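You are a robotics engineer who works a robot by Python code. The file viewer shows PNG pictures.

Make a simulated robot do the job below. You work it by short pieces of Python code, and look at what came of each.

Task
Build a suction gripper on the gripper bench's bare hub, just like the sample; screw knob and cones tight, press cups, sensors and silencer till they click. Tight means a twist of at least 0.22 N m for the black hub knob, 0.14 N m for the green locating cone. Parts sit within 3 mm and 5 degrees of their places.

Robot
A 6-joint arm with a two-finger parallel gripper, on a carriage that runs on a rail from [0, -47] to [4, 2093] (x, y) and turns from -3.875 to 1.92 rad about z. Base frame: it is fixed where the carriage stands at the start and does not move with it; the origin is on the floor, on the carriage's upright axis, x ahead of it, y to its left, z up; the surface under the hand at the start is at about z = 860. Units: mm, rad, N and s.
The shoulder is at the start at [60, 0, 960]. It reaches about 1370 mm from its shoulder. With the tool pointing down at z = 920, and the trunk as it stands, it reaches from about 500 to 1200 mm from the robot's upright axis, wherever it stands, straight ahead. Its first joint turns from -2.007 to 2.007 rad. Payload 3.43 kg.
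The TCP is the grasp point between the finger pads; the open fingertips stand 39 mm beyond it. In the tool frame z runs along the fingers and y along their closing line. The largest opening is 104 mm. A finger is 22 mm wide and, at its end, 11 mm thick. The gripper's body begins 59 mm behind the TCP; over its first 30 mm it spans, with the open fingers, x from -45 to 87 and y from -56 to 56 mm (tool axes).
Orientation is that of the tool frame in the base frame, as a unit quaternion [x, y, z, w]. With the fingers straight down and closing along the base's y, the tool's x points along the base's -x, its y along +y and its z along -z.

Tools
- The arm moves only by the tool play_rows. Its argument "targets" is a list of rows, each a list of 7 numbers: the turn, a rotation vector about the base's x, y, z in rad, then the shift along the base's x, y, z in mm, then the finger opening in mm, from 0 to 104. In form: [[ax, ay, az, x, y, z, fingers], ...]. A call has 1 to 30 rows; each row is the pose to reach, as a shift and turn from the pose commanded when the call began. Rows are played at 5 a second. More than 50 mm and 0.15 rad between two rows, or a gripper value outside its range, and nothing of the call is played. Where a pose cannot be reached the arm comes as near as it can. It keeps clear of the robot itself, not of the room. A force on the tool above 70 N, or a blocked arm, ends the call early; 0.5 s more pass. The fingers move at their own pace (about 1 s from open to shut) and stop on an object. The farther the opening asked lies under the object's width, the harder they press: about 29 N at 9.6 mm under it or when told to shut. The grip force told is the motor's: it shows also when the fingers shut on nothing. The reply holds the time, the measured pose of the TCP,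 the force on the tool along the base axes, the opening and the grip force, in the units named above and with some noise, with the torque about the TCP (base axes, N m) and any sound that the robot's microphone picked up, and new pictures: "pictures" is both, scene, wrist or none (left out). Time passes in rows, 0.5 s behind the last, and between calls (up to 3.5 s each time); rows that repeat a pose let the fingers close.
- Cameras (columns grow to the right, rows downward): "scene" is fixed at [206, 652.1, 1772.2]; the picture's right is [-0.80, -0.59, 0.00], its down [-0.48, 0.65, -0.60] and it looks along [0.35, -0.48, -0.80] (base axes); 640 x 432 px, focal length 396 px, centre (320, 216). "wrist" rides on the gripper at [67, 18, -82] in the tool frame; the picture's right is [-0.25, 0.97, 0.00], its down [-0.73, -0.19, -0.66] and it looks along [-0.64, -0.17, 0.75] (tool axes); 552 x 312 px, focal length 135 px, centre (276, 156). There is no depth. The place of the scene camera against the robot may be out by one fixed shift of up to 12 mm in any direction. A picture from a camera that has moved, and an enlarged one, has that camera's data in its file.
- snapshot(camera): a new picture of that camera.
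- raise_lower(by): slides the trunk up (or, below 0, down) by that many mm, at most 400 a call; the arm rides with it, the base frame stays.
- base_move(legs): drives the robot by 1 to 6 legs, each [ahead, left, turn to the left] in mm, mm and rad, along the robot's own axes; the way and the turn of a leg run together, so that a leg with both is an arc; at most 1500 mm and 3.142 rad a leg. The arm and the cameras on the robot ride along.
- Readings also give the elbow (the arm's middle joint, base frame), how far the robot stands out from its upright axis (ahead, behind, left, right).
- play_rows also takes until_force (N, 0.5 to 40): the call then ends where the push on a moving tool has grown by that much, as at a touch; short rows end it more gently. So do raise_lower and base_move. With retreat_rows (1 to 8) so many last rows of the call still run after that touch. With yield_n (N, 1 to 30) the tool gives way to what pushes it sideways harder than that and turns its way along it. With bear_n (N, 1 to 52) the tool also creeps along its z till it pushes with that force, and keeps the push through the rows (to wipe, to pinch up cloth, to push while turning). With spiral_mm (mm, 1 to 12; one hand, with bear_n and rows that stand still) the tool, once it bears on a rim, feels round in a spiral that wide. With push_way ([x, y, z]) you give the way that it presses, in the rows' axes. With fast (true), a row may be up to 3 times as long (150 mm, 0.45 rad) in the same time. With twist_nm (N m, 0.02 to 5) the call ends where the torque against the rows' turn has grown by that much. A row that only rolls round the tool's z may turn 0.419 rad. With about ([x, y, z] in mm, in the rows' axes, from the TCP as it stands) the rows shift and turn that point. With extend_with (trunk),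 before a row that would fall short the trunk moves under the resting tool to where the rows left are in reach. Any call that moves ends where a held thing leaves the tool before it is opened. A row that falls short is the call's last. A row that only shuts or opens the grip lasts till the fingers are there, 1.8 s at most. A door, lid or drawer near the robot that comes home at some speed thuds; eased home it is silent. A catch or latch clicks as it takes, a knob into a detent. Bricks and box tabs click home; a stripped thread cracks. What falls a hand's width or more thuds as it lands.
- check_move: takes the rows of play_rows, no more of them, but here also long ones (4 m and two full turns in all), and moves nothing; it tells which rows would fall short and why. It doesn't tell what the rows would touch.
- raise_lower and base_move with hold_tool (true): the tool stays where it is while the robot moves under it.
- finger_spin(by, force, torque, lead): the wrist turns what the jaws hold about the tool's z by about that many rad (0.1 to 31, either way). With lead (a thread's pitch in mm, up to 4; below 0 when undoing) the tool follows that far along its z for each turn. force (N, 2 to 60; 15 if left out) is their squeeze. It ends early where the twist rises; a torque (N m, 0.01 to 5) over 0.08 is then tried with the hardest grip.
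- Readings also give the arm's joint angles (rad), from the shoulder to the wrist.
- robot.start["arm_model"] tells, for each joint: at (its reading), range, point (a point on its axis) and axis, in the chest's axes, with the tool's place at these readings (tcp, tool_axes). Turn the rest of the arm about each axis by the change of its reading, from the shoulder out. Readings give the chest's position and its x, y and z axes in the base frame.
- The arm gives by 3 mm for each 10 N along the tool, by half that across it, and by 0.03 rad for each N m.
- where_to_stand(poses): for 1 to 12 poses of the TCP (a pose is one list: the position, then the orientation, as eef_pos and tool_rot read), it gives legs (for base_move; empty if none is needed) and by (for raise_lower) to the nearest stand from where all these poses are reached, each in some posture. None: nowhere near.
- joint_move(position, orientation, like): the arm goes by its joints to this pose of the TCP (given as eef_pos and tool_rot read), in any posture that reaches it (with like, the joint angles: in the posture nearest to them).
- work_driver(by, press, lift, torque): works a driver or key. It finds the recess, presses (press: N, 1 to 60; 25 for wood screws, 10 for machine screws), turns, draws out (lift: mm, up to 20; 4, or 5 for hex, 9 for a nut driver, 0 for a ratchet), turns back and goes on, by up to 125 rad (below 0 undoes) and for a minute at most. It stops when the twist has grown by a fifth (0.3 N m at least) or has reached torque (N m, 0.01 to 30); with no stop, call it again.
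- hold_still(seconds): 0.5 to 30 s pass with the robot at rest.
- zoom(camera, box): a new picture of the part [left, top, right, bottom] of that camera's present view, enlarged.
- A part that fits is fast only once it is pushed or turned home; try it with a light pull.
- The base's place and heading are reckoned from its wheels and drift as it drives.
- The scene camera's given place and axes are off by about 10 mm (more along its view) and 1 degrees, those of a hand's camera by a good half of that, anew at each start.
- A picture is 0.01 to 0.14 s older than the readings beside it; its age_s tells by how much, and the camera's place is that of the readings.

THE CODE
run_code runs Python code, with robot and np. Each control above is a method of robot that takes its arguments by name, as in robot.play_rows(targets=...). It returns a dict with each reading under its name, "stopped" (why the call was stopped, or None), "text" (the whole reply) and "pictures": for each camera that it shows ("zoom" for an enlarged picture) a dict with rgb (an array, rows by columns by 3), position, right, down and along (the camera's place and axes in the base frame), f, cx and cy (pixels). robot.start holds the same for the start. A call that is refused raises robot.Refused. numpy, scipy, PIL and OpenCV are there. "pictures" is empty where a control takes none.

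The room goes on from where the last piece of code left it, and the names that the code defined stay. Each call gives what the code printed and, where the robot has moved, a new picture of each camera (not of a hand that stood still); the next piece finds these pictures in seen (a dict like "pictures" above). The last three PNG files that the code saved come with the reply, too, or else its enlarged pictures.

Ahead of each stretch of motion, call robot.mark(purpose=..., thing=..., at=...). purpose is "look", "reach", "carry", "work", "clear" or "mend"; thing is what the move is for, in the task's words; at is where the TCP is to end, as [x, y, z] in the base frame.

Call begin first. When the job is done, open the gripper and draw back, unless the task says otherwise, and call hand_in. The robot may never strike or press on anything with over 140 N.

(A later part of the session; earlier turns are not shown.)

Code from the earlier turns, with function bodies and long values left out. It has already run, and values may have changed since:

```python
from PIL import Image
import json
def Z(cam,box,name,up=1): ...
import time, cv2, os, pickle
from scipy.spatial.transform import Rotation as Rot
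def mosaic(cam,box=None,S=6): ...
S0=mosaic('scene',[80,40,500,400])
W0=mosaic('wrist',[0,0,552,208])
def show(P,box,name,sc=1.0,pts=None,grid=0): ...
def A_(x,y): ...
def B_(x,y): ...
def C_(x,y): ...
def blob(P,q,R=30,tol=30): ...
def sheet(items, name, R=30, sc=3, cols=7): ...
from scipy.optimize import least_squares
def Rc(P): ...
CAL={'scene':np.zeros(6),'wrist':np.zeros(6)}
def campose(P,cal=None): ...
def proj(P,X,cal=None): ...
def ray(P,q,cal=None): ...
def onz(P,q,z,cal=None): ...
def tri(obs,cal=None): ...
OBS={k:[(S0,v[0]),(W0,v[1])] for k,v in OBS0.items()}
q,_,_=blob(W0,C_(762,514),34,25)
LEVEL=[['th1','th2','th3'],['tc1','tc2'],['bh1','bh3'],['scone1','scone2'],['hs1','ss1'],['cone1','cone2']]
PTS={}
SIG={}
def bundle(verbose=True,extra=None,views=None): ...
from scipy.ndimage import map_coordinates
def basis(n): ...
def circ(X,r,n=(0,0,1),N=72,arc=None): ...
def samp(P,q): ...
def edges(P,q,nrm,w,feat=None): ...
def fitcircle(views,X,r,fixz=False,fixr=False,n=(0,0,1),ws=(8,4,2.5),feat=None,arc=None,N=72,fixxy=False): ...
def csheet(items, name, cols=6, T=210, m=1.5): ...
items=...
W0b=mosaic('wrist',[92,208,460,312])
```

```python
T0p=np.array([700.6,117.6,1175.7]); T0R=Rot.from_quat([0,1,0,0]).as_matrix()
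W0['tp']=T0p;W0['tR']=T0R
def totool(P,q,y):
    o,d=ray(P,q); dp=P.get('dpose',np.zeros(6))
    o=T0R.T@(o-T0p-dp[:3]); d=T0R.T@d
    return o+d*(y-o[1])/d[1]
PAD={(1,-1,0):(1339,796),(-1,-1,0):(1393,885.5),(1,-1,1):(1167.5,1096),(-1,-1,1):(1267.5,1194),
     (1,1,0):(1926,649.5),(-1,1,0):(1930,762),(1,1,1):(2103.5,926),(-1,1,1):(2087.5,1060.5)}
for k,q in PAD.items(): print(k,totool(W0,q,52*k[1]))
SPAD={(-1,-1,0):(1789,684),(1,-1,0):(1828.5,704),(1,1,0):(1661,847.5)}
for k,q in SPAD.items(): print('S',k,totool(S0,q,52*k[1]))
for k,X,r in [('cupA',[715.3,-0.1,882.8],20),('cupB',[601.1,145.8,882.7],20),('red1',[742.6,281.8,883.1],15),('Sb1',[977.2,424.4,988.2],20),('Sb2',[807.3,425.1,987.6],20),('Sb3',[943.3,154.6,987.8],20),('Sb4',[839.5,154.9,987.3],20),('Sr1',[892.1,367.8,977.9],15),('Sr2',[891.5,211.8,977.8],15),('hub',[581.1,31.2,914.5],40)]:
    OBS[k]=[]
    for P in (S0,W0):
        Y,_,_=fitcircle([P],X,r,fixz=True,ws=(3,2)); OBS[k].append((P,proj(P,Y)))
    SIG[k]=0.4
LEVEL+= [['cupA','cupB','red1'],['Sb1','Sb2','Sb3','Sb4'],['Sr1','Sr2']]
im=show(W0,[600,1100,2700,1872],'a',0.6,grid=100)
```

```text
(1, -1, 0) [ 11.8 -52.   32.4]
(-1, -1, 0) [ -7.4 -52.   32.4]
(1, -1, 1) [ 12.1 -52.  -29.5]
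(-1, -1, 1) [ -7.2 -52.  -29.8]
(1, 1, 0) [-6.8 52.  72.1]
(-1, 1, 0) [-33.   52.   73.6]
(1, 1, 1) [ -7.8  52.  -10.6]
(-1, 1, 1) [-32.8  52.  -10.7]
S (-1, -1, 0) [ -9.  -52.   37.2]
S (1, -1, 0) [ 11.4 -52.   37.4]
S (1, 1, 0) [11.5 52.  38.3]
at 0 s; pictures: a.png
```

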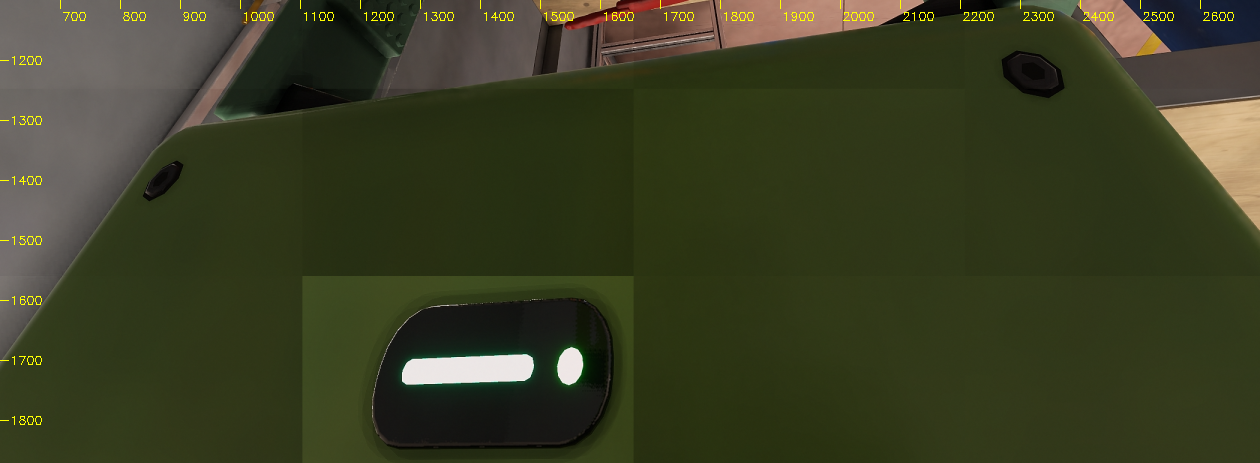

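```python
TOOLPAR=np.array([10.5,10.7,-28.,39.,52.3,25.,45.,-65.])  # w tip, w base, z base, z tip, half gap, screw x,y,z
SCR={-1:((871,1400),(1840,494.5)),1:((2321,1223),(1674,623))}
PRI=[]  # extra priors: functions of (points dict) -> residual
def bundle(verbose=True):
    global TOOLPAR
    keys=[k for k in OBS if len(OBS[k])>=2]
    vs=[]
    for k in keys:
        for P,q in OBS[k]:
            if P['cam']=='wrist' and not any(P is v for v in vs): vs.append(P)
    X0=[PTS[k] if k in PTS else tri(OBS[k]) for k in keys]
    x0=np.concatenate([CAL['scene'],CAL['wrist'],TOOLPAR]+[P.get('dpose',np.zeros(6)) for P in vs]+X0)
    nv=len(vs); idx={k:i for i,k in enumerate(keys)}; O=20
    groups={}
    for k in keys:
        for P,q in OBS[k]:
            g=groups.setdefault(id(P),[P,[],[],[]]); g[1].append(idx[k]); g[2].append(q); g[3].append(SIG.get(k,0.7)*P.get('sig',1))
    for g in groups.values(): g[2]=np.array(g[2]); g[3]=np.array(g[3])[:,None]
    def res(x,dbg=False):
        cal={'scene':x[:6],'wrist':x[6:12]}; tp=x[12:20]
        for i,P in enumerate(vs): P['dpose']=x[O+6*i:O+6+6*i]
        X=x[O+6*nv:].reshape(-1,3)
        r=[x[:3]/10,x[3:6]/0.015,x[6:9]/5,x[9:12]/0.009,[(tp[3]-39)/0.6,(tp[4]-52.2)/0.4]]
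        dp=x[O:O+6*nv].reshape(-1,6)
        r+= [(dp[:,:3]/0.4).ravel(),(dp[:,3:]/0.0012).ravel()]
        for P,ii,qq,ss in groups.values(): r.append(((proj(P,X[ii],cal)-qq)/ss).ravel())
        for L in LEVEL:
            L=[idx[k] for k in L if k in idx]
            if len(L)>1: z=X[L,2]; r.append((z-z.mean())/0.15)
        # tool-fixed points in the start views
        d0=W0['dpose']; oc=np.array(W0['position']); Rd=Rot.from_rotvec(d0[3:]).as_matrix()
        def w(p): return oc+d0[:3]+(T0p+np.array(p)@T0R.T-oc)@Rd.T
        def padp(k): return [k[0]*tp[k[2]],k[1]*tp[4],tp[2] if k[2] else tp[3]]
        a=proj(W0,w([padp(k) for k in PAD]+[[tp[5],s*tp[6],tp[7]] for s in SCR]),cal)-np.array(list(PAD.values())+[v[0] for v in SCR.values()])
        b=proj(S0,w([padp(k) for k in SPAD]+[[tp[5],s*tp[6],tp[7]] for s in SCR]),cal)-np.array(list(SPAD.values())+[v[1] for v in SCR.values()])
        if dbg: print(a.T,b.T,tp)
        r+=[a.ravel()/2.5,b.ravel()/1.0]
        D={k:X[i] for k,i in idx.items()}
        for f in PRI: r.append(np.atleast_1d(f(D)))
        return np.concatenate(r)
    s=least_squares(res,x0,loss='soft_l1',f_scale=2,x_scale='jac',max_nfev=60)
    x=s.x; res(x,verbose is True)
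    CAL['scene']=x[:6].copy();CAL['wrist']=x[6:12].copy();TOOLPAR=x[12:20].copy()
    for P in vs: P['dpose']=P['dpose'].copy()
    X=x[O+6*nv:].reshape(-1,3)
    cov=np.linalg.pinv(s.jac.T@s.jac); sd=np.sqrt(np.diag(cov))
    for k,i in idx.items(): PTS[k]=X[i].copy()
    print('cost',round(s.cost,1),'scene',CAL['scene'][:3],np.round(np.degrees(CAL['scene'][3:]),2).tolist(),'wrist',np.round(CAL['wrist'][:3],2).tolist(),np.round(np.degrees(CAL['wrist'][3:]),2).tolist(),'sd',sd[6:9],np.round(np.degrees(sd[9:12]),2).tolist())
    if verbose:
        for k,i in idx.items():
            if verbose is True or k in verbose:
                print(k,X[i],'sd',sd[O+6*nv+3*i:O+3+6*nv+3*i],'res',[round(float(np.linalg.norm(proj(P,X[i])-q)),1) for P,q in OBS[k]])
        if verbose is True:
            for P in vs: print('dpose',P['dpose'][:3],P['dpose'][3:]*1000)
PRI.append(lambda D:[(np.linalg.norm((D['Sb1']+D['Sb2']-D['Sb3']-D['Sb4'])/2)-270)/0.4])
bundle()
```

```text
[[ 0.7 -0.1  0.1 -0.6 -1.4  0.3  0.5 -0.5  0.1  0.2]
 [ 0.1 -0.7  2.7 -1.2  0.7  1.3 -2.3  0.6  1.1 -0.2]] [[-0.2  0.6 -0.  -0.4  0.2]
 [ 0.4  0.6 -1.3  0.5  0.5]] [ 10.6  10.5 -30.1  39.1  52.7  24.1  47.  -68.3]
cost 9.7 scene [ 2.4 12.7 -7.3] [0.16, -0.25, -0.41] wrist [5.23, 2.2, -9.61] [0.28, -0.11, 0.13] sd [0.3 0.5 0.7] [0.11, 0.12, 0.1]
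th1 [ 534.5 -371.6  873.3] sd [1.5 1.4 1.2] res [0.1, 0.0]
th2 [ 534.7 -301.7  873.3] sd [1.3 1.2 1.2] res [0.1, 0.0]
th3 [ 534.9 -231.7  873.3] sd [1.2 1.1 1.2] res [0.1, 0.1]
knob [ 595.5 -333.6  890.6] sd [1.4 1.5 1.4] res [0.0, 0.0]
stud [575.5  37.9 971.4] sd [0.7 0.7 1.1] res [0.0, 0.0]
pin [575.8  20.  944.9] sd [0.7 0.7 1.1] res [0.1, 0.1]
hs1 [623.7  85.9 872.8] sd [0.7 0.6 1.1] res [0.6, 0.3]
cone1 [860.6 -48.2 917. ] sd [1.1 0.9 1.2] res [0.2, 0.2]
cone2 [573.6 -56.  917. ] sd [0.8 0.8 1.2] res [0.1, 0.0]
sil [ 587.4 -106.4  899.8] sd [0.9 0.9 1.3] res [0.0, 0.0]
bh3 [874.6  60.3 881.5] sd [1.1 0.9 1.3] res [0.0, 0.0]
bh1 [874.2 107.3 881.5] sd [1.  0.8 1.3] res [0.0, 0.0]
fh1 [ 846.1 -421.1  890.2] sd [2.2 3.5 2.7] res [0.1, 0.1]
fh2 [ 930.2 -422.3  890.1] sd [3.3 5.  3.7] res [0.1, 0.1]
fc [ 891.  -288.4  879.6] sd [4.5 6.6 6.1] res [0.1, 0.1]
fp [ 889.9 -268.6  880.3] sd [4.9 7.1 6.7] res [0.2, 0.2]
spr1 [670.8 180.9 889.1] sd [0.7 0.6 1.1] res [0.2, 0.2]
scone1 [886.4 431.6 992. ] sd [1.1 0.9 1. ] res [0.0, 0.0]
scone2 [885.5 161.9 991.9] sd [0.8 0.8 1. ] res [0.1, 0.1]
ssen1 [928.2 431.5 965.8] sd [1.2 1.  1.1] res [0.4, 0.5]
ss1 [838.1 344.9 872.7] sd [1.1 0.8 1.1] res [0.3, 0.4]
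tc1 [694.9 264.7 867.2] sd [0.9 0.6 1.1] res [0.1, 0.1]
tc2 [695.7 510.  867.2] sd [1.3 0.9 1.1] res [0.3, 0.2]
cupA [709.6   6.9 889.5] sd [0.8 0.6 1. ] res [0.1, 0.1]
cupB [595.3 152.5 889.5] sd [0.7 0.6 1. ] res [0.0, 0.0]
red1 [736.6 288.6 889.5] sd [0.9 0.6 1. ] res [0.0, 0.0]
Sb1 [971.3 431.5 993.8] sd [1.2 1.  1. ] res [0.1, 0.1]
Sb2 [801.5 431.9 993.8] sd [1.1 0.8 0.9] res [0.0, 0.0]
Sb3 [937.6 161.7 993.8] sd [0.8 0.8 1. ] res [0.0, 0.1]
Sb4 [833.7 162.  993.8] sd [0.7 0.6 1. ] res [0.1, 0.1]
Sr1 [886.2 374.7 983.8] sd [1.  0.8 1. ] res [0.1, 0.1]
Sr2 [885.7 218.8 983.9] sd [0.8 0.7 1. ] res [0.0, 0.1]
hub [575.6  37.9 921.3] sd [0.7 0.6 1. ] res [0.2, 0.1]
dpose [ 0. -0.  0.] [ 0.3  0.2 -0.1]
at 0 s; pictures: none, as the robot has not moved
```

```python
ZT=859.5
items=[];LOC={}
for k,a,z,r in [('cupC',A_(682,795),ZT+30,20),('red2',A_(518,1026),ZT+30,15),('spr2',A_(582,747),867.2+29.7,7.6),('spr3',A_(515,755),867.2+29.7,7.6),('spr4',A_(347,830),867.2+29.7,7.6),
  ('spa1',A_(804,650),ZT+20,7),('spa2',A_(572,809),867.2+20,7),('sen1',A_(842,596),ZT+42,6),('sen2',A_(1130,300),ZT+42,6),('knob',A_(999,248),890.6,17),('sil',A_(885,376),899.8,7.5)]:
    X=onz(S0,a,z); X,r,e=fitcircle([S0],X,r,fixz=True,ws=(4,2.5,2))
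    LOC[k]=X; print(k,X,round(r,2),round(e,2)); items.append((k,S0,[circ(X,r),circ(X-[0,0,20 if 'spa' in k else 17 if k=='knob' else 30],r)]))
csheet(items,'a',cols=4,T=310,m=1.5)
show(S0,[1280,1040,1440,1200],'b',6,grid=20)
show(W0,[1820,720,1980,860],'c',6,grid=20)
```

```text
cupC [478.9 338.  889.5] 19.95 0.01
red2 [462.5 534.5 889.5] 14.9 0.19
spr2 [561.  354.4 896.9] 7.71 0.2
spr3 [596.4 389.8 896.9] 7.72 0.01
spr4 [651.6 506.4 896.9] 7.67 0.03
spa1 [481.4 175.3 879.5] 7.34 0.26
spa2 [536.9 394.3 887.2] 6.33 0.52
sen1 [480.8 125.6 901.5] 6.51 0.15
sen2 [ 451.4 -331.1  901.5] 6.51 0.21
knob [ 595.1 -332.8  890.6] 17.54 0.22
sil [ 587.1 -105.9  899.8] 7.58 0.14
at 0 s; pictures: a.png, b.png, c.png
```

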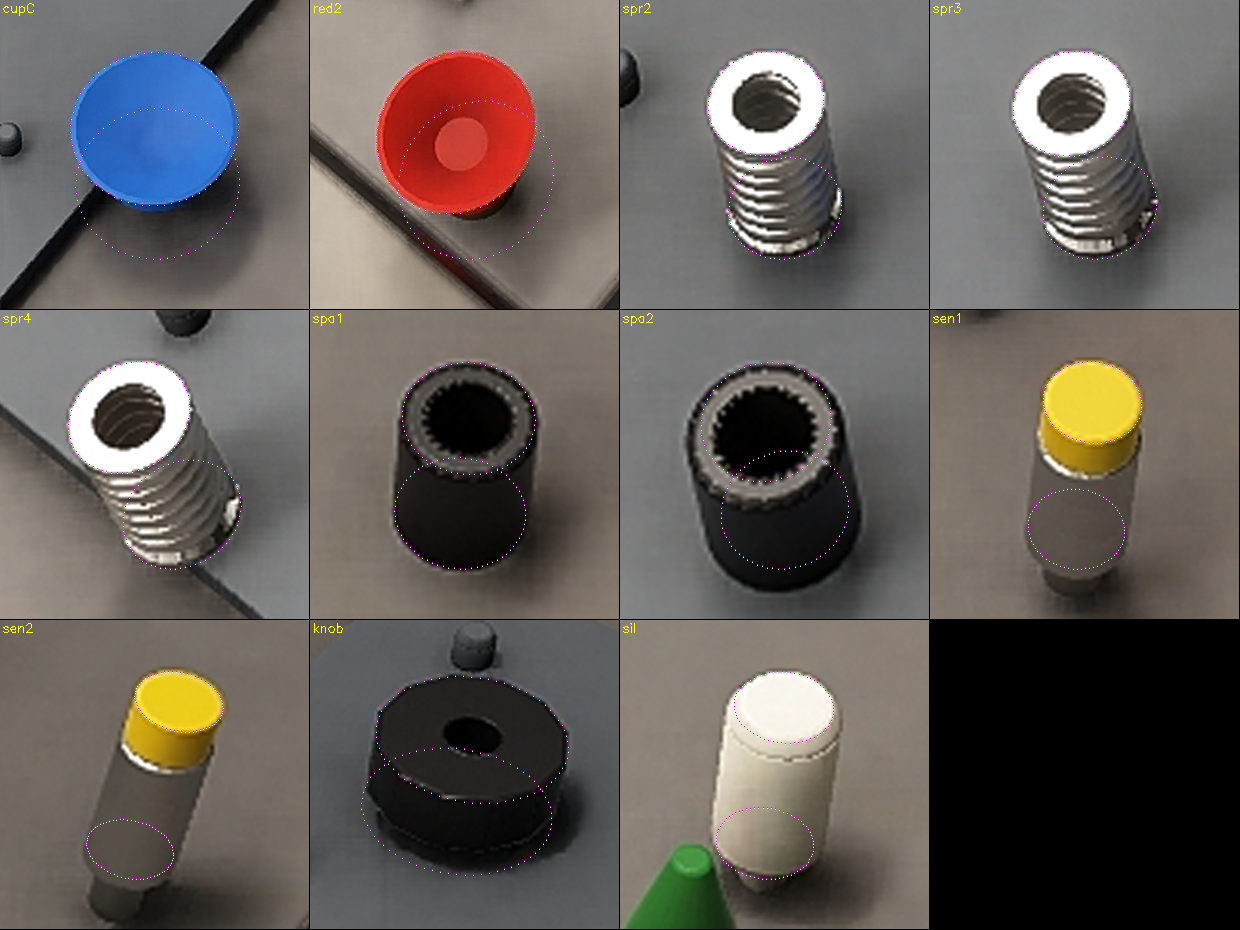

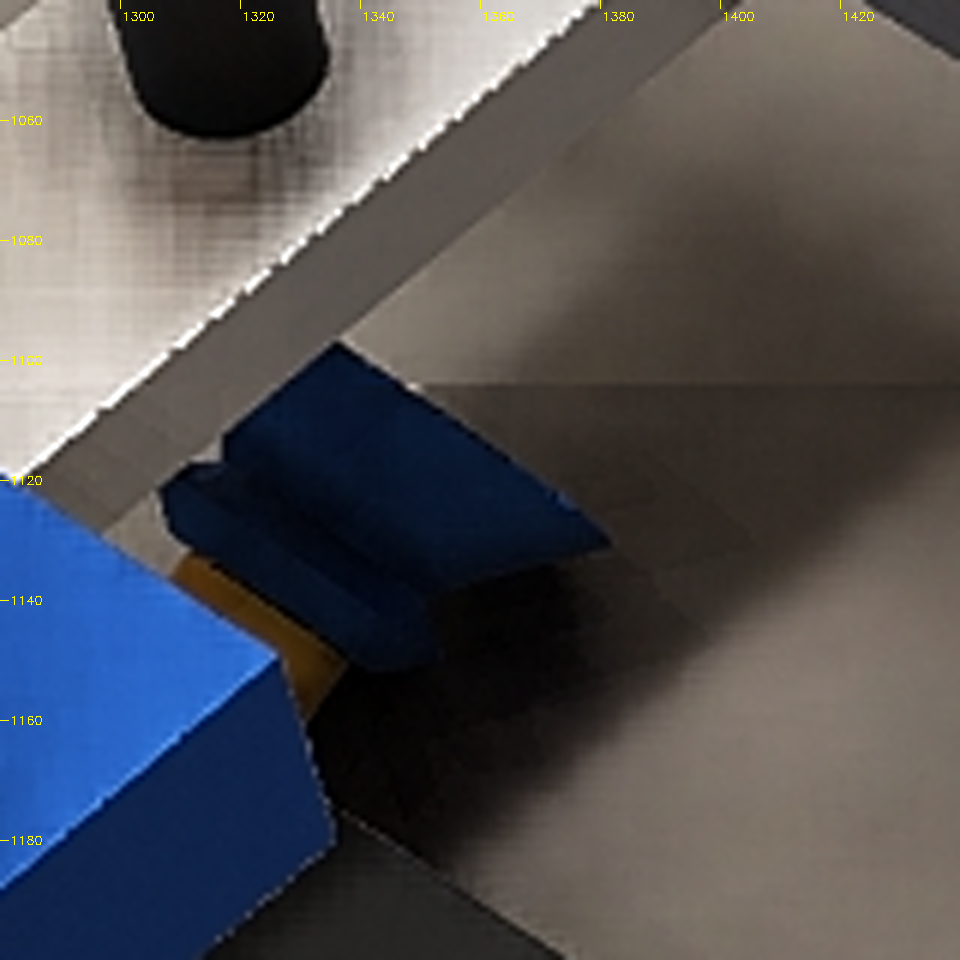

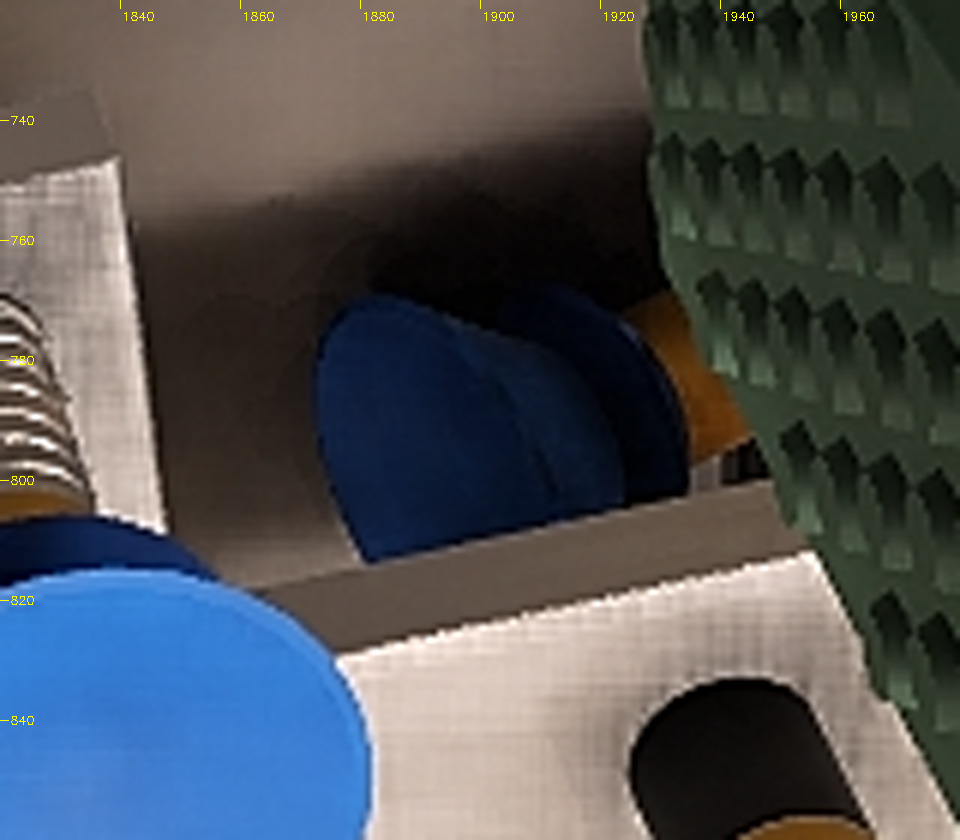

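```python
def fit_rim(ptsviews,x0,r=20,touch=True):
    def res(x):
        n=np.array([np.cos(x[4])*np.cos(x[3]),np.cos(x[4])*np.sin(x[3]),np.sin(x[4])])
        C=circ(x[:3],r,n,720); out=[]
        for P,pts in ptsviews:
            q=proj(P,C)
            for p in pts: out.append(np.linalg.norm(q-p,axis=1).min())
        if touch: out.append((x[2]-r*np.cos(x[4])-ZT)*2)
        return out
    s=least_squares(res,x0,diff_step=None,x_scale=[1,1,1,.05,.05]); x=s.x
    return x,np.array([np.cos(x[4])*np.cos(x[3]),np.cos(x[4])*np.sin(x[3]),np.sin(x[4])]),s.fun
pv=[(S0,[(1382,1131),(1336,1097),(1360,1111)]),(W0,[(1872.7,783),(1876,773),(1884,769),(1893,772),(1903,783),(1912,802),(1881,813),(1875,798)])]
x,nD,f=fit_rim(pv,[885,215,877,-1.57,0.45]); XD=x[:3]; print(XD,np.round(nD,3).tolist(),np.degrees(x[3:]),f)
L=[circ(XD,20,nD),circ(XD-nD*10,11,nD),circ(XD-nD*16,15,nD),circ(XD-nD*21,8,nD),circ(XD-nD*30,8,nD)]
csheet([('',S0,L),('',W0,L)],'a',cols=2,T=600,m=1.3)
show(S0,[1660,560,2060,860],'b',3,grid=20)
show(S0,[1880,360,2260,640],'c',3,grid=20)
```

```text
[891.9 207.7 878.4] [0.006, -0.929, 0.371] [-89.6  21.8] [0.2 0.7 1.5 0.2 0.9 0.6 0.7 0.6 0.1 0.3 0.2 0.6]
at 0 s; pictures: a.png, b.png, c.png
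```

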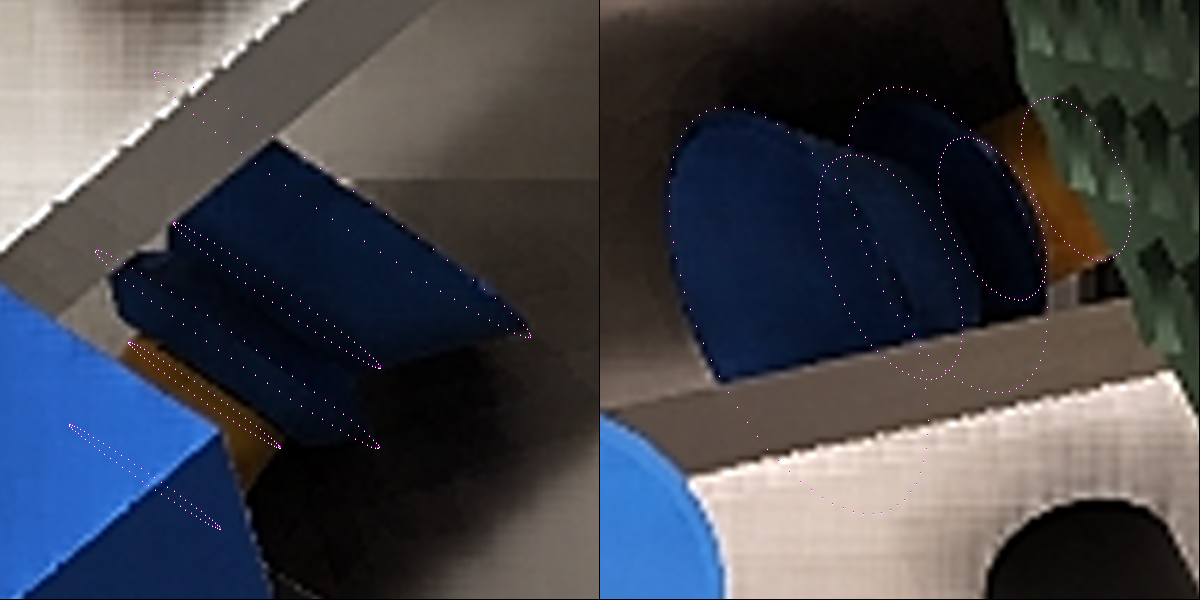

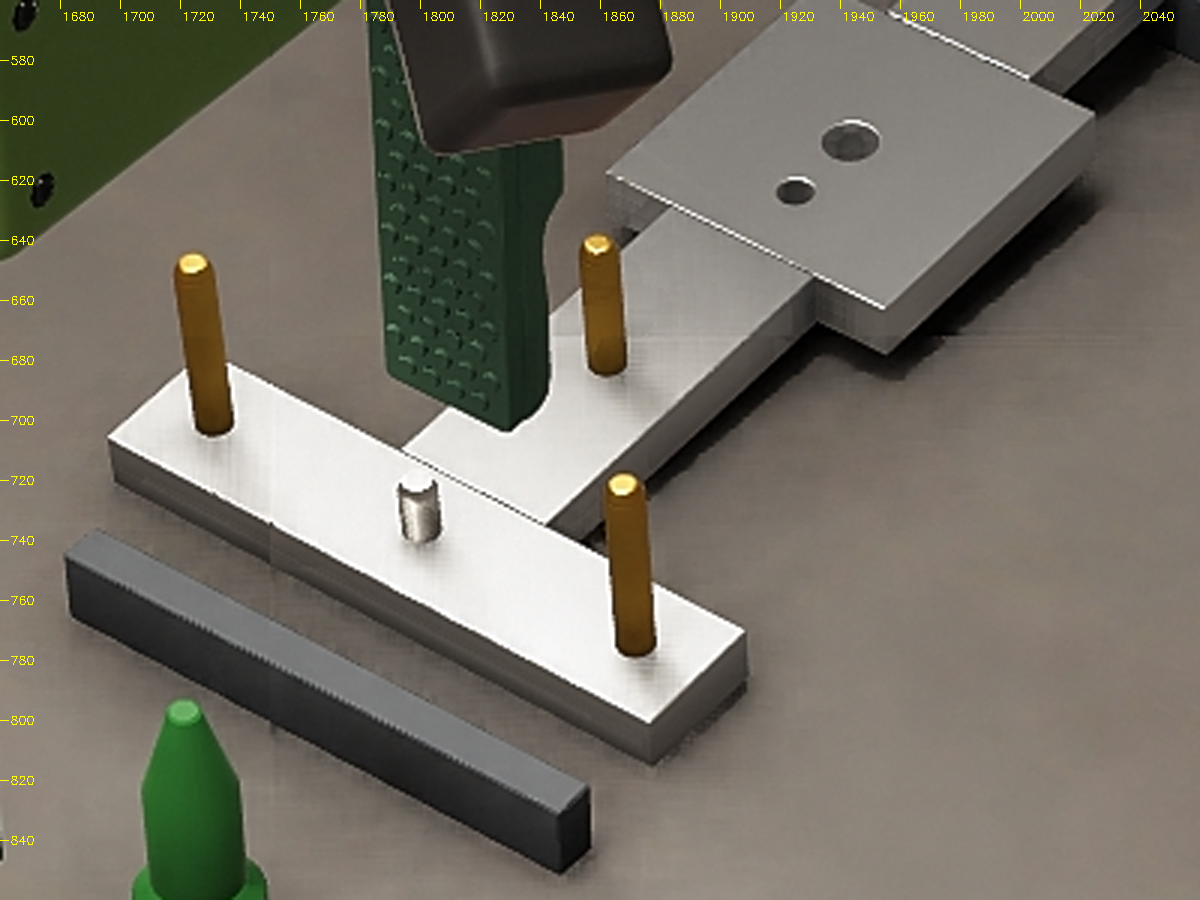

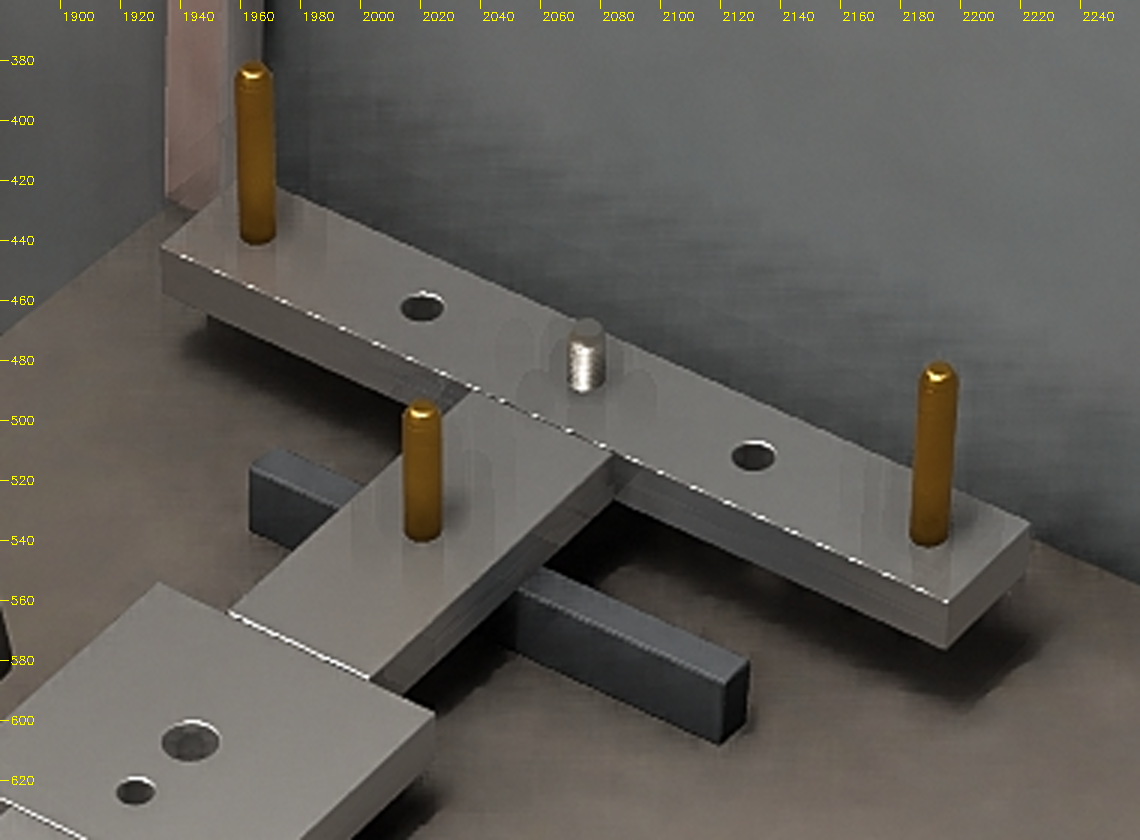

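```python
def b_(x,y): return (1660+x/3,560+y/3)
def c_(x,y): return (1880+x/3,360+y/3)
def w_(x,y): return (900+x/2,740+y/2)
def model(d):
    a,b,w,p,q,h1,h2,h3,t,s=d
    return [(S0,b_(108,437),[-a,-135-w,0]),(S0,b_(651,723),[a,-135-w,0]),(S0,b_(745,631),[a,-135+w,0]),(S0,b_(654,766),[a,-135-w,-t]),
    (S0,b_(193,263),[-52,-135,h1]),(S0,b_(623,485),[52,-135,h1]),(S0,b_(597,243),[0,-78,h2]),(S0,b_(418,481),[0,-135,h3]),
    (S0,b_(607,175),[-p,-q,0]),(S0,b_(884,310),[p,-q,0]),(S0,b_(1095,114),[p,q,0]),(S0,b_(887,354),[p,-q,-t]),(S0,c_(158,582),[-p,q,0]),
    (S0,c_(162,245),[-b,135-w,0]),(S0,c_(947,603),[b,135-w,0]),(S0,c_(1031,524),[b,135+w,0]),(S0,c_(254,68),[-85,135,h1]),(S0,c_(938,369),[85,135,h1]),(S0,c_(422,406),[0,78,h2]),(S0,c_(587,327),[0,135,h3]),(S0,c_(612,453),[s,135-w,0]),
    (W0,w_(279,411),[p,q,0]),(W0,w_(478,358),[p,-q,0]),(W0,w_(426,555),[-p,q,0]),(W0,w_(669,208),[a,-135+w,0]),(W0,w_(971,499),[-a,-135-w,0]),(W0,w_(882,565),[-52,-135,h1]),(W0,w_(190,578),[0,78,h2]),(W0,w_(215,796),[-85,135,h1])]+\
    [(P,q_,X) for k,X in [('fh1',[42,135,0]),('fh2',[-42,135,0]),('fc',[0,0,0]),('fp',[0,-18,0])] for P,q_ in OBS[k]]
Rz=lambda a: Rot.from_rotvec([0,0,a]).as_matrix()
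def res(x):
    R=Rot.from_rotvec(x[3:6]).as_matrix()@Rz(np.pi)
    return np.concatenate([proj(P,x[:3]+R@np.array(X,float))-q for P,q,X in model(x[6:])])
s=least_squares(res,[890,-288,880,-.07,0,0,65,98,13,30,30,40,30,12,12,15],loss='soft_l1')
FP=s.x[:3].copy();FR=Rot.from_rotvec(s.x[3:6]).as_matrix()@Rz(np.pi)
print(FP,np.degrees(s.x[3:6]),s.x[6:],np.abs(s.fun).max(),s.fun.std())
for X in ([0,-148,-12],[0,135,0]): print(FP+FR@np.array(X))
# block corners, bench edges, sample base
for q in [C_(66,603),C_(174,578),C_(187,637),C_(86,660)]: print('block',onz(W0,q,881.5))
for q in [C_(162,633)]: print('block pin hole',onz(W0,q,881.5))
for q in [A_(1202,267),A_(555,1093),A_(735,75),A_(20,640)]: print('bench',onz(S0,q,ZT))
for q in [A_(443,509),A_(338,604),A_(276,551)]: print('sbase',onz(S0,q,ZT+10))
for q in [A_(467,499),A_(356,596)]: print('sign top',tri([(S0,q),(W0,C_(332,477) if q[0]>1400 else C_(563,419))]))
for q in [A_(489,535),A_(382,631),A_(341,603)]: print('sign foot',onz(S0,q,ZT+3))
for q in [A_(713,510),A_(822,571),A_(897,490)]: print('hub base',onz(S0,q,ZT+10))
for q in [A_(731,736),A_(519,984)]: print('tray',onz(S0,q,867.2))
for q in [A_(896,316),A_(1005,368),A_(1098,264),A_(992,214)]: print('tray2',onz(S0,q,873.3))
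show(S0,[1080,1040,1400,1300],'a',4,grid=20)
```

```text
[ 890.5 -287.9  880. ] [-4.   0.1 -0.8] [66.8 99.8 14.7 34.6 34.8 40.1 30.  13.3 11.2 17.2] 1.1633938111001498 0.37910543811453656
[ 892.6 -141.1  857.6]
[ 888.6 -422.5  889.4]
block [847.6  44.5 881.5]
block [847.8 125.2 881.5]
block [900.2 124.8 881.5]
block [901.3  43.6 881.5]
block pin hole [891.7 107.1 881.5]
bench [ 426.6 -468.6  859.5]
bench [422.7 547.7 859.5]
bench [1016.8 -450.4  859.5]
bench [1012.3  545.2  859.5]
sbase [823.2 240.1 869.5]
sbase [822.  365.7 869.5]
sbase [905.4 359.5 869.5]
sign top [795.9 232.6 896.6]
sign top [795.8 361.  898.5]
sign foot [775.6 233.6 862.5]
sign foot [777.7 360.2 862.5]
sign foot [825.6 361.1 862.5]
hub base [632.6  98.2 869.5]
hub base [518.6  95.2 869.5]
hub base [515.4 -18.3 869.5]
tray [486.6 267.1 867.2]
tray [488.1 509.7 867.2]
tray2 [ 634.1 -202.7  873.3]
tray2 [ 512.4 -204.8  873.3]
tray2 [ 510.1 -391.7  873.3]
tray2 [ 636.5 -395.3  873.3]
at 0 s; pictures: a.png
```

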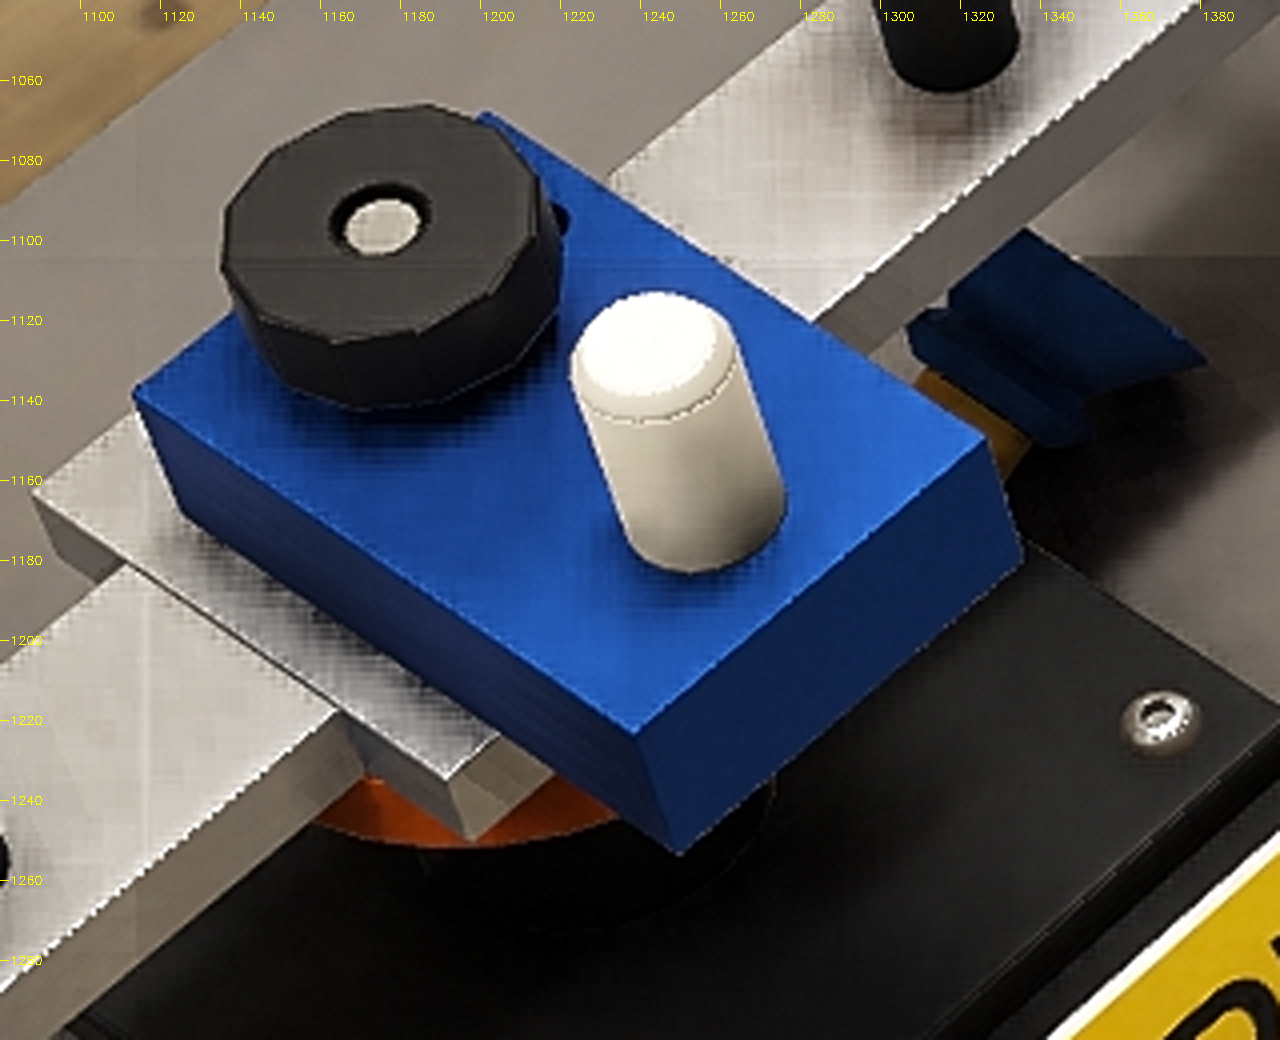

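```python
R0=Rot.from_quat([0,1,0,0])
def YAW(deg): return Rot.from_rotvec([0,0,np.radians(deg)])*R0
ST={'p':np.array(robot.start['eef_pos'],float),'R':Rot.from_quat(robot.start['tool_rot']),'g':104.0,'last':robot.start}
LOG=[]
def upd(r,quiet=False):
    ST['p']=np.array(r['eef_pos'],float);ST['R']=Rot.from_quat(r['tool_rot']);ST['last']=r
    LOG.append({k:v for k,v in r.items() if k!='pictures'})
    if not quiet:
        e=np.degrees((ST['R']*R0.inv()).as_rotvec())
        skip=('eef_pos','tool_rot','contact_force','torque','finger_gap','grasp_force','joint angles','elbow','trunk travel left (down, up)','robot x, y, heading','stands out','chest position','chest axes','time_s','text','pictures','stopped')
        print('t',r.get('time_s'),'p',ST['p'],'rot',np.round(e,2).tolist(),'F',r['contact_force'],'T',r['torque'],'gap',r['finger_gap'],'gf',r['grasp_force'],'| stopped:',r['stopped'],{k:v for k,v in r.items() if k not in skip})
        ex=[l for l in r['text'].split('\n') if l.strip() and l.split(':')[0] not in skip]
        if ex: print('   ',' / '.join(ex))
    return r
def plan(wps,vmax=44,acc=16,wmax=0.135,vend=3,v0=6):
    """wps: dicts p, optional R, g, blend (mm), v (mm a row on the leg to it). Absolute poses, one per row."""
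    P=[ST['p']];Rs=[ST['R']];G=[ST['g']];B=[0];V=[vmax]
    for w in wps:
        P.append(np.array(w['p'],float));Rs.append(w.get('R',Rs[-1]));G.append(w.get('g',G[-1]));B.append(w.get('b',40));V.append(w.get('v',vmax))
    rv=[np.zeros(3)]
    for i in range(1,len(Rs)):
        a=(Rs[i]*Rs[0].inv()).as_rotvec(); n=np.linalg.norm(a)
        if n>1e-6:
            alt=a*(1-2*np.pi/n)
            if np.linalg.norm(alt-rv[-1])<np.linalg.norm(a-rv[-1]): a=alt
        rv.append(a)
    Q=np.array([np.r_[P[i],rv[i],G[i],V[i]] for i in range(len(P))])
    k=vmax/wmax
    def dist(a,b): return max(np.linalg.norm((a-b)[:3]),k*np.linalg.norm((a-b)[3:6]),1e-6)
    pts=[];cur=Q[0].copy()
    def line(a,b,v):
        n=max(2,int(dist(a,b)/0.5))
        for t in np.linspace(0,1,n,endpoint=False):
            q=a+(b-a)*t;q[7]=v;pts.append(q)
    for i in range(1,len(Q)):
        if i<len(Q)-1 and B[i]>0:
            l0=np.linalg.norm((Q[i]-Q[i-1])[:3]);l1=np.linalg.norm((Q[i+1]-Q[i])[:3])
            f0=min(B[i]/max(l0,1e-6),0.5 if i>1 else 0.9);f1=min(B[i]/max(l1,1e-6),0.5 if i<len(Q)-2 else 0.9)
            a=Q[i]+(Q[i-1]-Q[i])*f0;b=Q[i]+(Q[i+1]-Q[i])*f1
            line(cur,a,V[i])
            for t in np.linspace(0,1,max(8,int((dist(a,Q[i])+dist(b,Q[i]))/0.5)),endpoint=False):
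                q=(1-t)**2*a+2*t*(1-t)*Q[i]+t*t*b;q[7]=V[i]+(V[i+1]-V[i])*t;pts.append(q)
            cur=b
        else: line(cur,Q[i],V[i]);cur=Q[i].copy()
    q=Q[-1].copy();pts.append(q);pts=np.array(pts)
    d=np.diff(pts,axis=0);ds=np.maximum(np.maximum(np.linalg.norm(d[:,:3],axis=1),k*np.linalg.norm(d[:,3:6],axis=1)),1e-6)
    v=pts[:,7].copy();v[0]=min(v0,v[0]);v[-1]=min(vend,v[-1])
    for i in range(1,len(v)): v[i]=min(v[i],np.sqrt(v[i-1]**2+2*acc*ds[i-1]))
    for i in range(len(v)-2,-1,-1): v[i]=min(v[i],np.sqrt(v[i+1]**2+2*acc*ds[i]))
    T=np.r_[0,np.cumsum(2*ds/(v[1:]+v[:-1]))];n=max(1,int(np.ceil(T[-1])))
    tt=np.arange(1,n+1)*T[-1]/n
    out=np.array([np.interp(tt,T,pts[:,j]) for j in range(7)]).T
    return [[*map(float,o[3:6]),*map(float,o[:3]-ST['p']),float(np.clip(o[6],0,104))] for o in out]
def play(rows,quiet=False,**kw):
    assert len(rows)<=30,len(rows)
    r=robot.play_rows(targets=rows,**kw); ST['g']=rows[-1][6]
    return upd(r,quiet)
def go(wps,tail=None,pk={},**kw):
    rows=plan(wps,**pk)
    for g in (tail or []): rows.append(rows[-1][:6]+[float(g)])
    return play(rows,**kw)
def chk(p,R):
    r=robot.check_move(targets=[[*map(float,(R*ST['R'].inv()).as_rotvec()),*map(float,np.array(p)-ST['p']),60.]]); return r['text']
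def mark(purpose,thing,at): robot.mark(purpose=purpose,thing=thing,at=[round(float(v),1) for v in at])
for n,p,R in [('spa1',[481,175,915],YAW(0)),('sen1',[481,126,930],YAW(90)),('sen2',[451,-331,930],YAW(0)),('frame',[890,-295,915],YAW(90)),('frame-',[890,-295,915],YAW(-90)),('red2',[462,534,925],YAW(0))]:
    print(n,chk(p,R))
def HOR(al):
    a=np.radians(al); z=np.array([0,np.cos(a),-np.sin(a)]); y=np.array([1.,0,0]); return Rot.from_matrix(np.array([np.cross(y,z),y,z]).T)
print('cupD',chk([892,170,892],HOR(20)))
rows=plan([dict(p=[610,148,1010],b=60),dict(p=[595.3,152.5,965],g=58)]); print(np.array(rows))
```

```text
spa1 would fall short: row 1 (row 1: the arm would meet the robot's body; short by 30.0 mm and 0.0 rad; no clear posture reaches the last pose from here; it does with the tool turned by [0.0, 0.262, 0.0] rad about the base axes; with extend_with the robot looks for a place from which the rows are in reach)
sen1 every row is in reach
sen2 would fall short: row 1 (row 1: the arm would meet the robot's body; short by 186.0 mm and 0.0 rad; no clear posture reaches the last pose from here; with extend_with the robot looks for a place from which the rows are in reach)
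frame every row is in reach
frame- every row is in reach
red2 would fall short: row 1 (row 1: the arm would meet the robot's body; short by 403.0 mm and 0.0 rad; no clear posture reaches the last pose from here; with extend_with the robot looks for a place from which the rows are in reach)
cupD every row is in reach
[[   0.     0.     0.    -6.2    2.1  -11.3  104. ]
 [   0.     0.     0.   -19.3    6.5  -35.2  104. ]
 [   0.     0.     0.   -38.3   12.9  -70.1  104. ]
 [   0.     0.     0.   -58.2   19.5 -106.5  104. ]
 [   0.     0.     0.   -77.6   26.  -143.3  100.4]
 [   0.     0.     0.   -93.4   31.2 -178.1   85.5]
 [   0.     0.     0.  -102.1   33.9 -201.1   67.6]
 [   0.     0.     0.  -105.3   34.9 -210.7   58. ]]
at 0 s; pictures: scene, wrist
```

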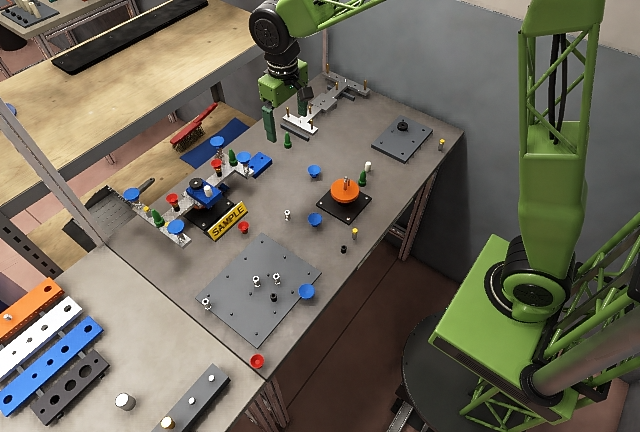

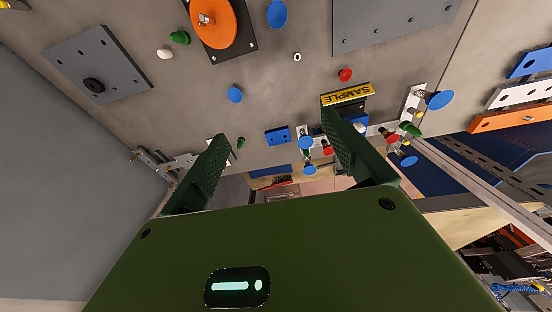

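```python
def chkp(L):
    rows=[[*map(float,(R*ST['R'].inv()).as_rotvec()),*map(float,np.array(p)-ST['p']),60.] for p,R in L]
    return robot.check_move(targets=rows)['text']
for n,p in [('spa1',[481,175,915]),('sen1',[481,126,930]),('sen2',[451,-331,930]),('red2',[462,534,925]),('cupC',[479,338,925]),('pinA',[490,173,1020]),('spa2',[537,394,925]),('spr4',[651,506,925]),('knob',[595,-333,925])]:
    for y in (0,90,-90):
        print(n,y,chkp([([max(p[0],600),p[1],1100],YAW(y)),([p[0],p[1],p[2]+80],YAW(y)),(p,YAW(y))])[:230])
print(json.dumps(robot.start['arm_model']))
```

```text
spa1 0 would fall short: row 2, 3 (row 2: the arm would meet the robot's body; short by 41.0 mm and 0.0 rad; no clear posture reaches the last pose from here; it does with the tool turned by [0.0, 0.262, 0.0] rad about the base axes; wit
spa1 90 would fall short: row 2, 3 (row 2: the arm would meet the robot's body; short by 34.0 mm and 0.0 rad; no clear posture reaches the last pose from here; it does with the tool turned by [0.0, 0.262, 0.0] rad about the base axes; wit
spa1 -90 would fall short: row 2, 3 (row 2: the arm would meet the robot's body; short by 34.0 mm and 0.0 rad; no clear posture reaches the last pose from here; it does with the tool turned by [0.0, 0.262, 0.0] rad about the base axes; wit
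sen1 0 every row is in reach
sen1 90 every row is in reach
sen1 -90 every row is in reach
sen2 0 would fall short: row 1, 2, 3 (row 1: the arm would meet the robot's body; short by 115.0 mm and 0.0 rad; no clear posture reaches the last pose from here; with extend_with the robot looks for a place from which the rows are in re
sen2 90 would fall short: row 1, 2, 3 (row 1: the arm would meet the robot's body; short by 115.0 mm and 0.384 rad; no clear posture reaches the last pose from here; with extend_with the robot looks for a place from which the rows are in 
sen2 -90 would fall short: row 1, 2, 3 (row 1: the arm would meet the robot's body; short by 115.0 mm and 0.384 rad; no clear posture reaches the last pose from here; with extend_with the robot looks for a place from which the rows are in 
red2 0 would fall short: row 1, 2, 3 (row 1: the arm would meet the robot's body; short by 310.0 mm and 0.0 rad; no clear posture reaches the last pose from here; with extend_with the robot looks for a place from which the rows are in re
red2 90 would fall short: row 1, 2, 3 (row 1: the arm would meet the robot's body; short by 310.0 mm and 1.117 rad; no clear posture reaches the last pose from here; with extend_with the robot looks for a place from which the rows are in 
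red2 -90 would fall short: row 1, 2, 3 (row 1: the arm would meet the robot's body; short by 310.0 mm and 1.117 rad; no clear posture reaches the last pose from here; with extend_with the robot looks for a place from which the rows are in 
cupC 0 would fall short: row 1, 2, 3 (row 1: the arm would meet the robot's body; short by 127.0 mm and 0.0 rad; no clear posture reaches the last pose from here; with extend_with the robot looks for a place from which the rows are in re
cupC 90 would fall short: row 1, 2, 3 (row 1: the arm would meet the robot's body; short by 127.0 mm and 0.785 rad; no clear posture reaches the last pose from here; with extend_with the robot looks for a place from which the rows are in 
cupC -90 would fall short: row 1, 2, 3 (row 1: the arm would meet the robot's body; short by 127.0 mm and 0.785 rad; no clear posture reaches the last pose from here; with extend_with the robot looks for a place from which the rows are in 
pinA 0 would fall short: row 2, 3 (row 2: the arm would meet the robot's body; short by 18.0 mm and 0.0 rad; no clear posture reaches the last pose from here; it does with the tool turned by [0.0, 0.262, 0.0] rad about the base axes; wit
pinA 90 would fall short: row 2, 3 (row 2: the arm would meet the robot's body; short by 13.0 mm and 0.0 rad; no clear posture reaches the last pose from here; it does with the tool turned by [0.0, 0.262, 0.0] rad about the base axes; wit
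pinA -90 would fall short: row 2, 3 (row 2: the arm would meet the robot's body; short by 13.0 mm and 0.0 rad; no clear posture reaches the last pose from here; it does with the tool turned by [0.0, 0.262, 0.0] rad about the base axes; wit
spa2 0 would fall short: row 1, 2, 3 (row 1: the arm would meet the robot's body; short by 178.0 mm and 0.0 rad; no clear posture reaches the last pose from here; with extend_with the robot looks for a place from which the rows are in re
spa2 90 would fall short: row 1, 2, 3 (row 1: the arm would meet the robot's body; short by 179.0 mm and 0.925 rad; no clear posture reaches the last pose from here; with extend_with the robot looks for a place from which the rows are in 
spa2 -90 would fall short: row 1, 2, 3 (row 1: the arm would meet the robot's body; short by 179.0 mm and 0.925 rad; no clear posture reaches the last pose from here; with extend_with the robot looks for a place from which the rows are in 
spr4 0 would fall short: row 1, 2, 3 (row 1: the arm would meet the robot's body; short by 272.0 mm and 0.0 rad; no clear posture reaches the last pose from here; with extend_with the robot looks for a place from which the rows are in re
spr4 90 would fall short: row 1, 2, 3 (row 1: the arm would meet the robot's body; short by 272.0 mm and 1.065 rad; no clear posture reaches the last pose from here; with extend_with the robot looks for a place from which the rows are in 
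spr4 -90 would fall short: row 1, 2, 3 (row 1: the arm would meet the robot's body; short by 272.0 mm and 1.065 rad; no clear posture reaches the last pose from here; with extend_with the robot looks for a place from which the rows are in 
knob 0 would fall short: row 1, 2, 3 (row 1: the arm would meet the robot's body; short by 119.0 mm and 0.0 rad; no clear posture reaches the last pose from here; with extend_with the robot looks for a place from which the rows are in re
knob 90 would fall short: row 1, 2, 3 (row 1: the arm would meet the robot's body; short by 117.0 mm and 0.384 rad; no clear posture reaches the last pose from here; with extend_with the robot looks for a place from which the rows are in 
knob -90 would fall short: row 1, 2, 3 (row 1: the arm would meet the robot's body; short by 117.0 mm and 0.384 rad; no clear posture reaches the last pose from here; with extend_with the robot looks for a place from which the rows are in 
{"at": [-0.18274, 0.29164, 0.0, 1.86803, -0.00017, 0.9821, 0.18274], "range": [[-1.95477, 1.95477], [-0.31416, 2.70526], [0.0, 0.0], [0.03491, 2.56563], [-2.86234, 2.86234], [-2.00713, 2.00713], [-3.00197, 3.00197]], "point": [[60.0, 0.0, -100.0], [60.0, 0.0, 0.0], [118.5, 10.8, 198.3], [298.8, 44.1, 647.5], [444.5, 71.0, 604.4], [700.3, 118.3, 430.7], [700.3, 118.3, 360.7]], "axis": [[0.0, 0.0, -1.0], [-0.1817, 0.9834, 0.0], [0.0, 0.0, 0.0], [-0.1817, 0.9834, 0.0], [0.8178, 0.1511, -0.5554], [-0.1817, 0.9833, -0.0001], [0.0, -0.0001, -1.0]], "slides": [false, false, false, false, false, false, false], "tcp": [700.3, 118.3, 216.2], "tool_axes": [[-1.0, 0.0, 0.0], [0.0, 1.0, -0.0001], [0.0, -0.0001, -1.0]]}
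at 0 s; pictures: scene, wrist
```

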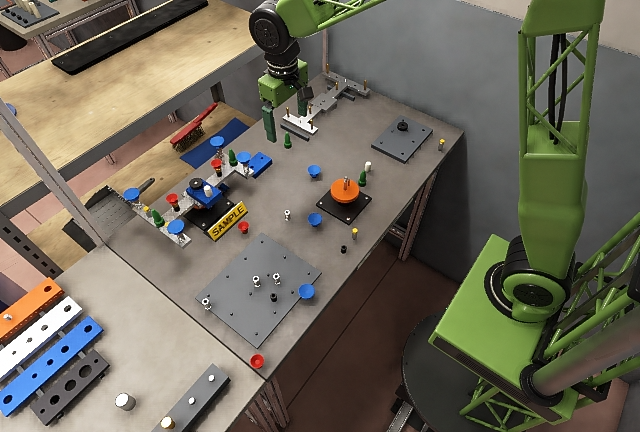

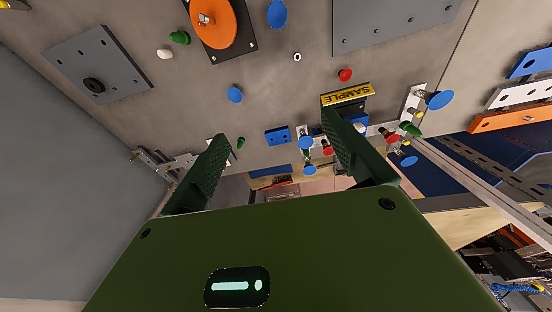

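```python
import re
def ok(p,R):
    return 'every row' in chkp([([max(p[0],650),0,1100],R),(p,R)])
t=time.time()
for z in (925,1080):
    print('z',z)
    for x in (450,480,520,580,650,720,800,900):
        print(x,''.join('#' if ok([x,y,z],YAW(0)) else '.' for y in range(-450,600,50)))
print(time.time()-t)
def pose(p,R): return [*map(float,p),*map(float,R.as_quat())]
for n,p in [('spa1',[481,175,915]),('sen2',[451,-331,930]),('red2',[462,534,925]),('cupC',[479,338,925]),('spr4',[651,506,925]),('knob',[595,-333,925])]:
    print(n,robot.where_to_stand(poses=[pose(p,YAW(0))])['text'], '||', robot.where_to_stand(poses=[pose(p,YAW(0)),pose([575,38,1050],YAW(0))])['text'])
```

```text
z 925
450 .....................
480 ......#.....#........
520 ......#######........
580 .....#########.......
650 .....#########.......
720 ....###########......
800 ....###########......
900 ...#############.....
z 1080
450 ......#######........
480 ......#######........
520 ......#######........
580 .....#########.......
650 .....#########.......
720 ....###########......
800 ....###########......
900 ...#############.....
155.00908589363098
spa1 legs: [[0.0, 0.0, 0.262]]
by: 0.0 || legs: [[0.0, 0.0, 0.262]]
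by: 0.0
sen2 legs: [[-0.1, -42.7, 0.0], [0.0, 0.0, -0.262]]
by: 0.0 || legs: [[0.3, 150.7, 0.0], [0.0, 0.0, -0.524]]
by: 0.0
red2 legs: [[0.0, 0.0, -0.262]]
by: 0.0 || legs: [[0.0, 0.0, -0.262]]
by: 0.0
cupC legs: [[0.1, 73.1, 0.0], [0.0, 0.0, 0.262]]
by: 0.0 || legs: [[0.1, 73.1, 0.0], [0.0, 0.0, 0.262]]
by: 0.0
spr4 legs: [[0.1, 73.1, 0.0], [0.0, 0.0, 0.262]]
by: 0.0 || legs: [[0.1, 73.1, 0.0], [0.0, 0.0, 0.262]]
by: 0.0
knob legs: [[0.0, 0.0, -0.262]]
by: 0.0 || legs: [[0.0, 0.0, -0.262]]
by: 0.0
at 0 s; pictures: scene, wrist
```

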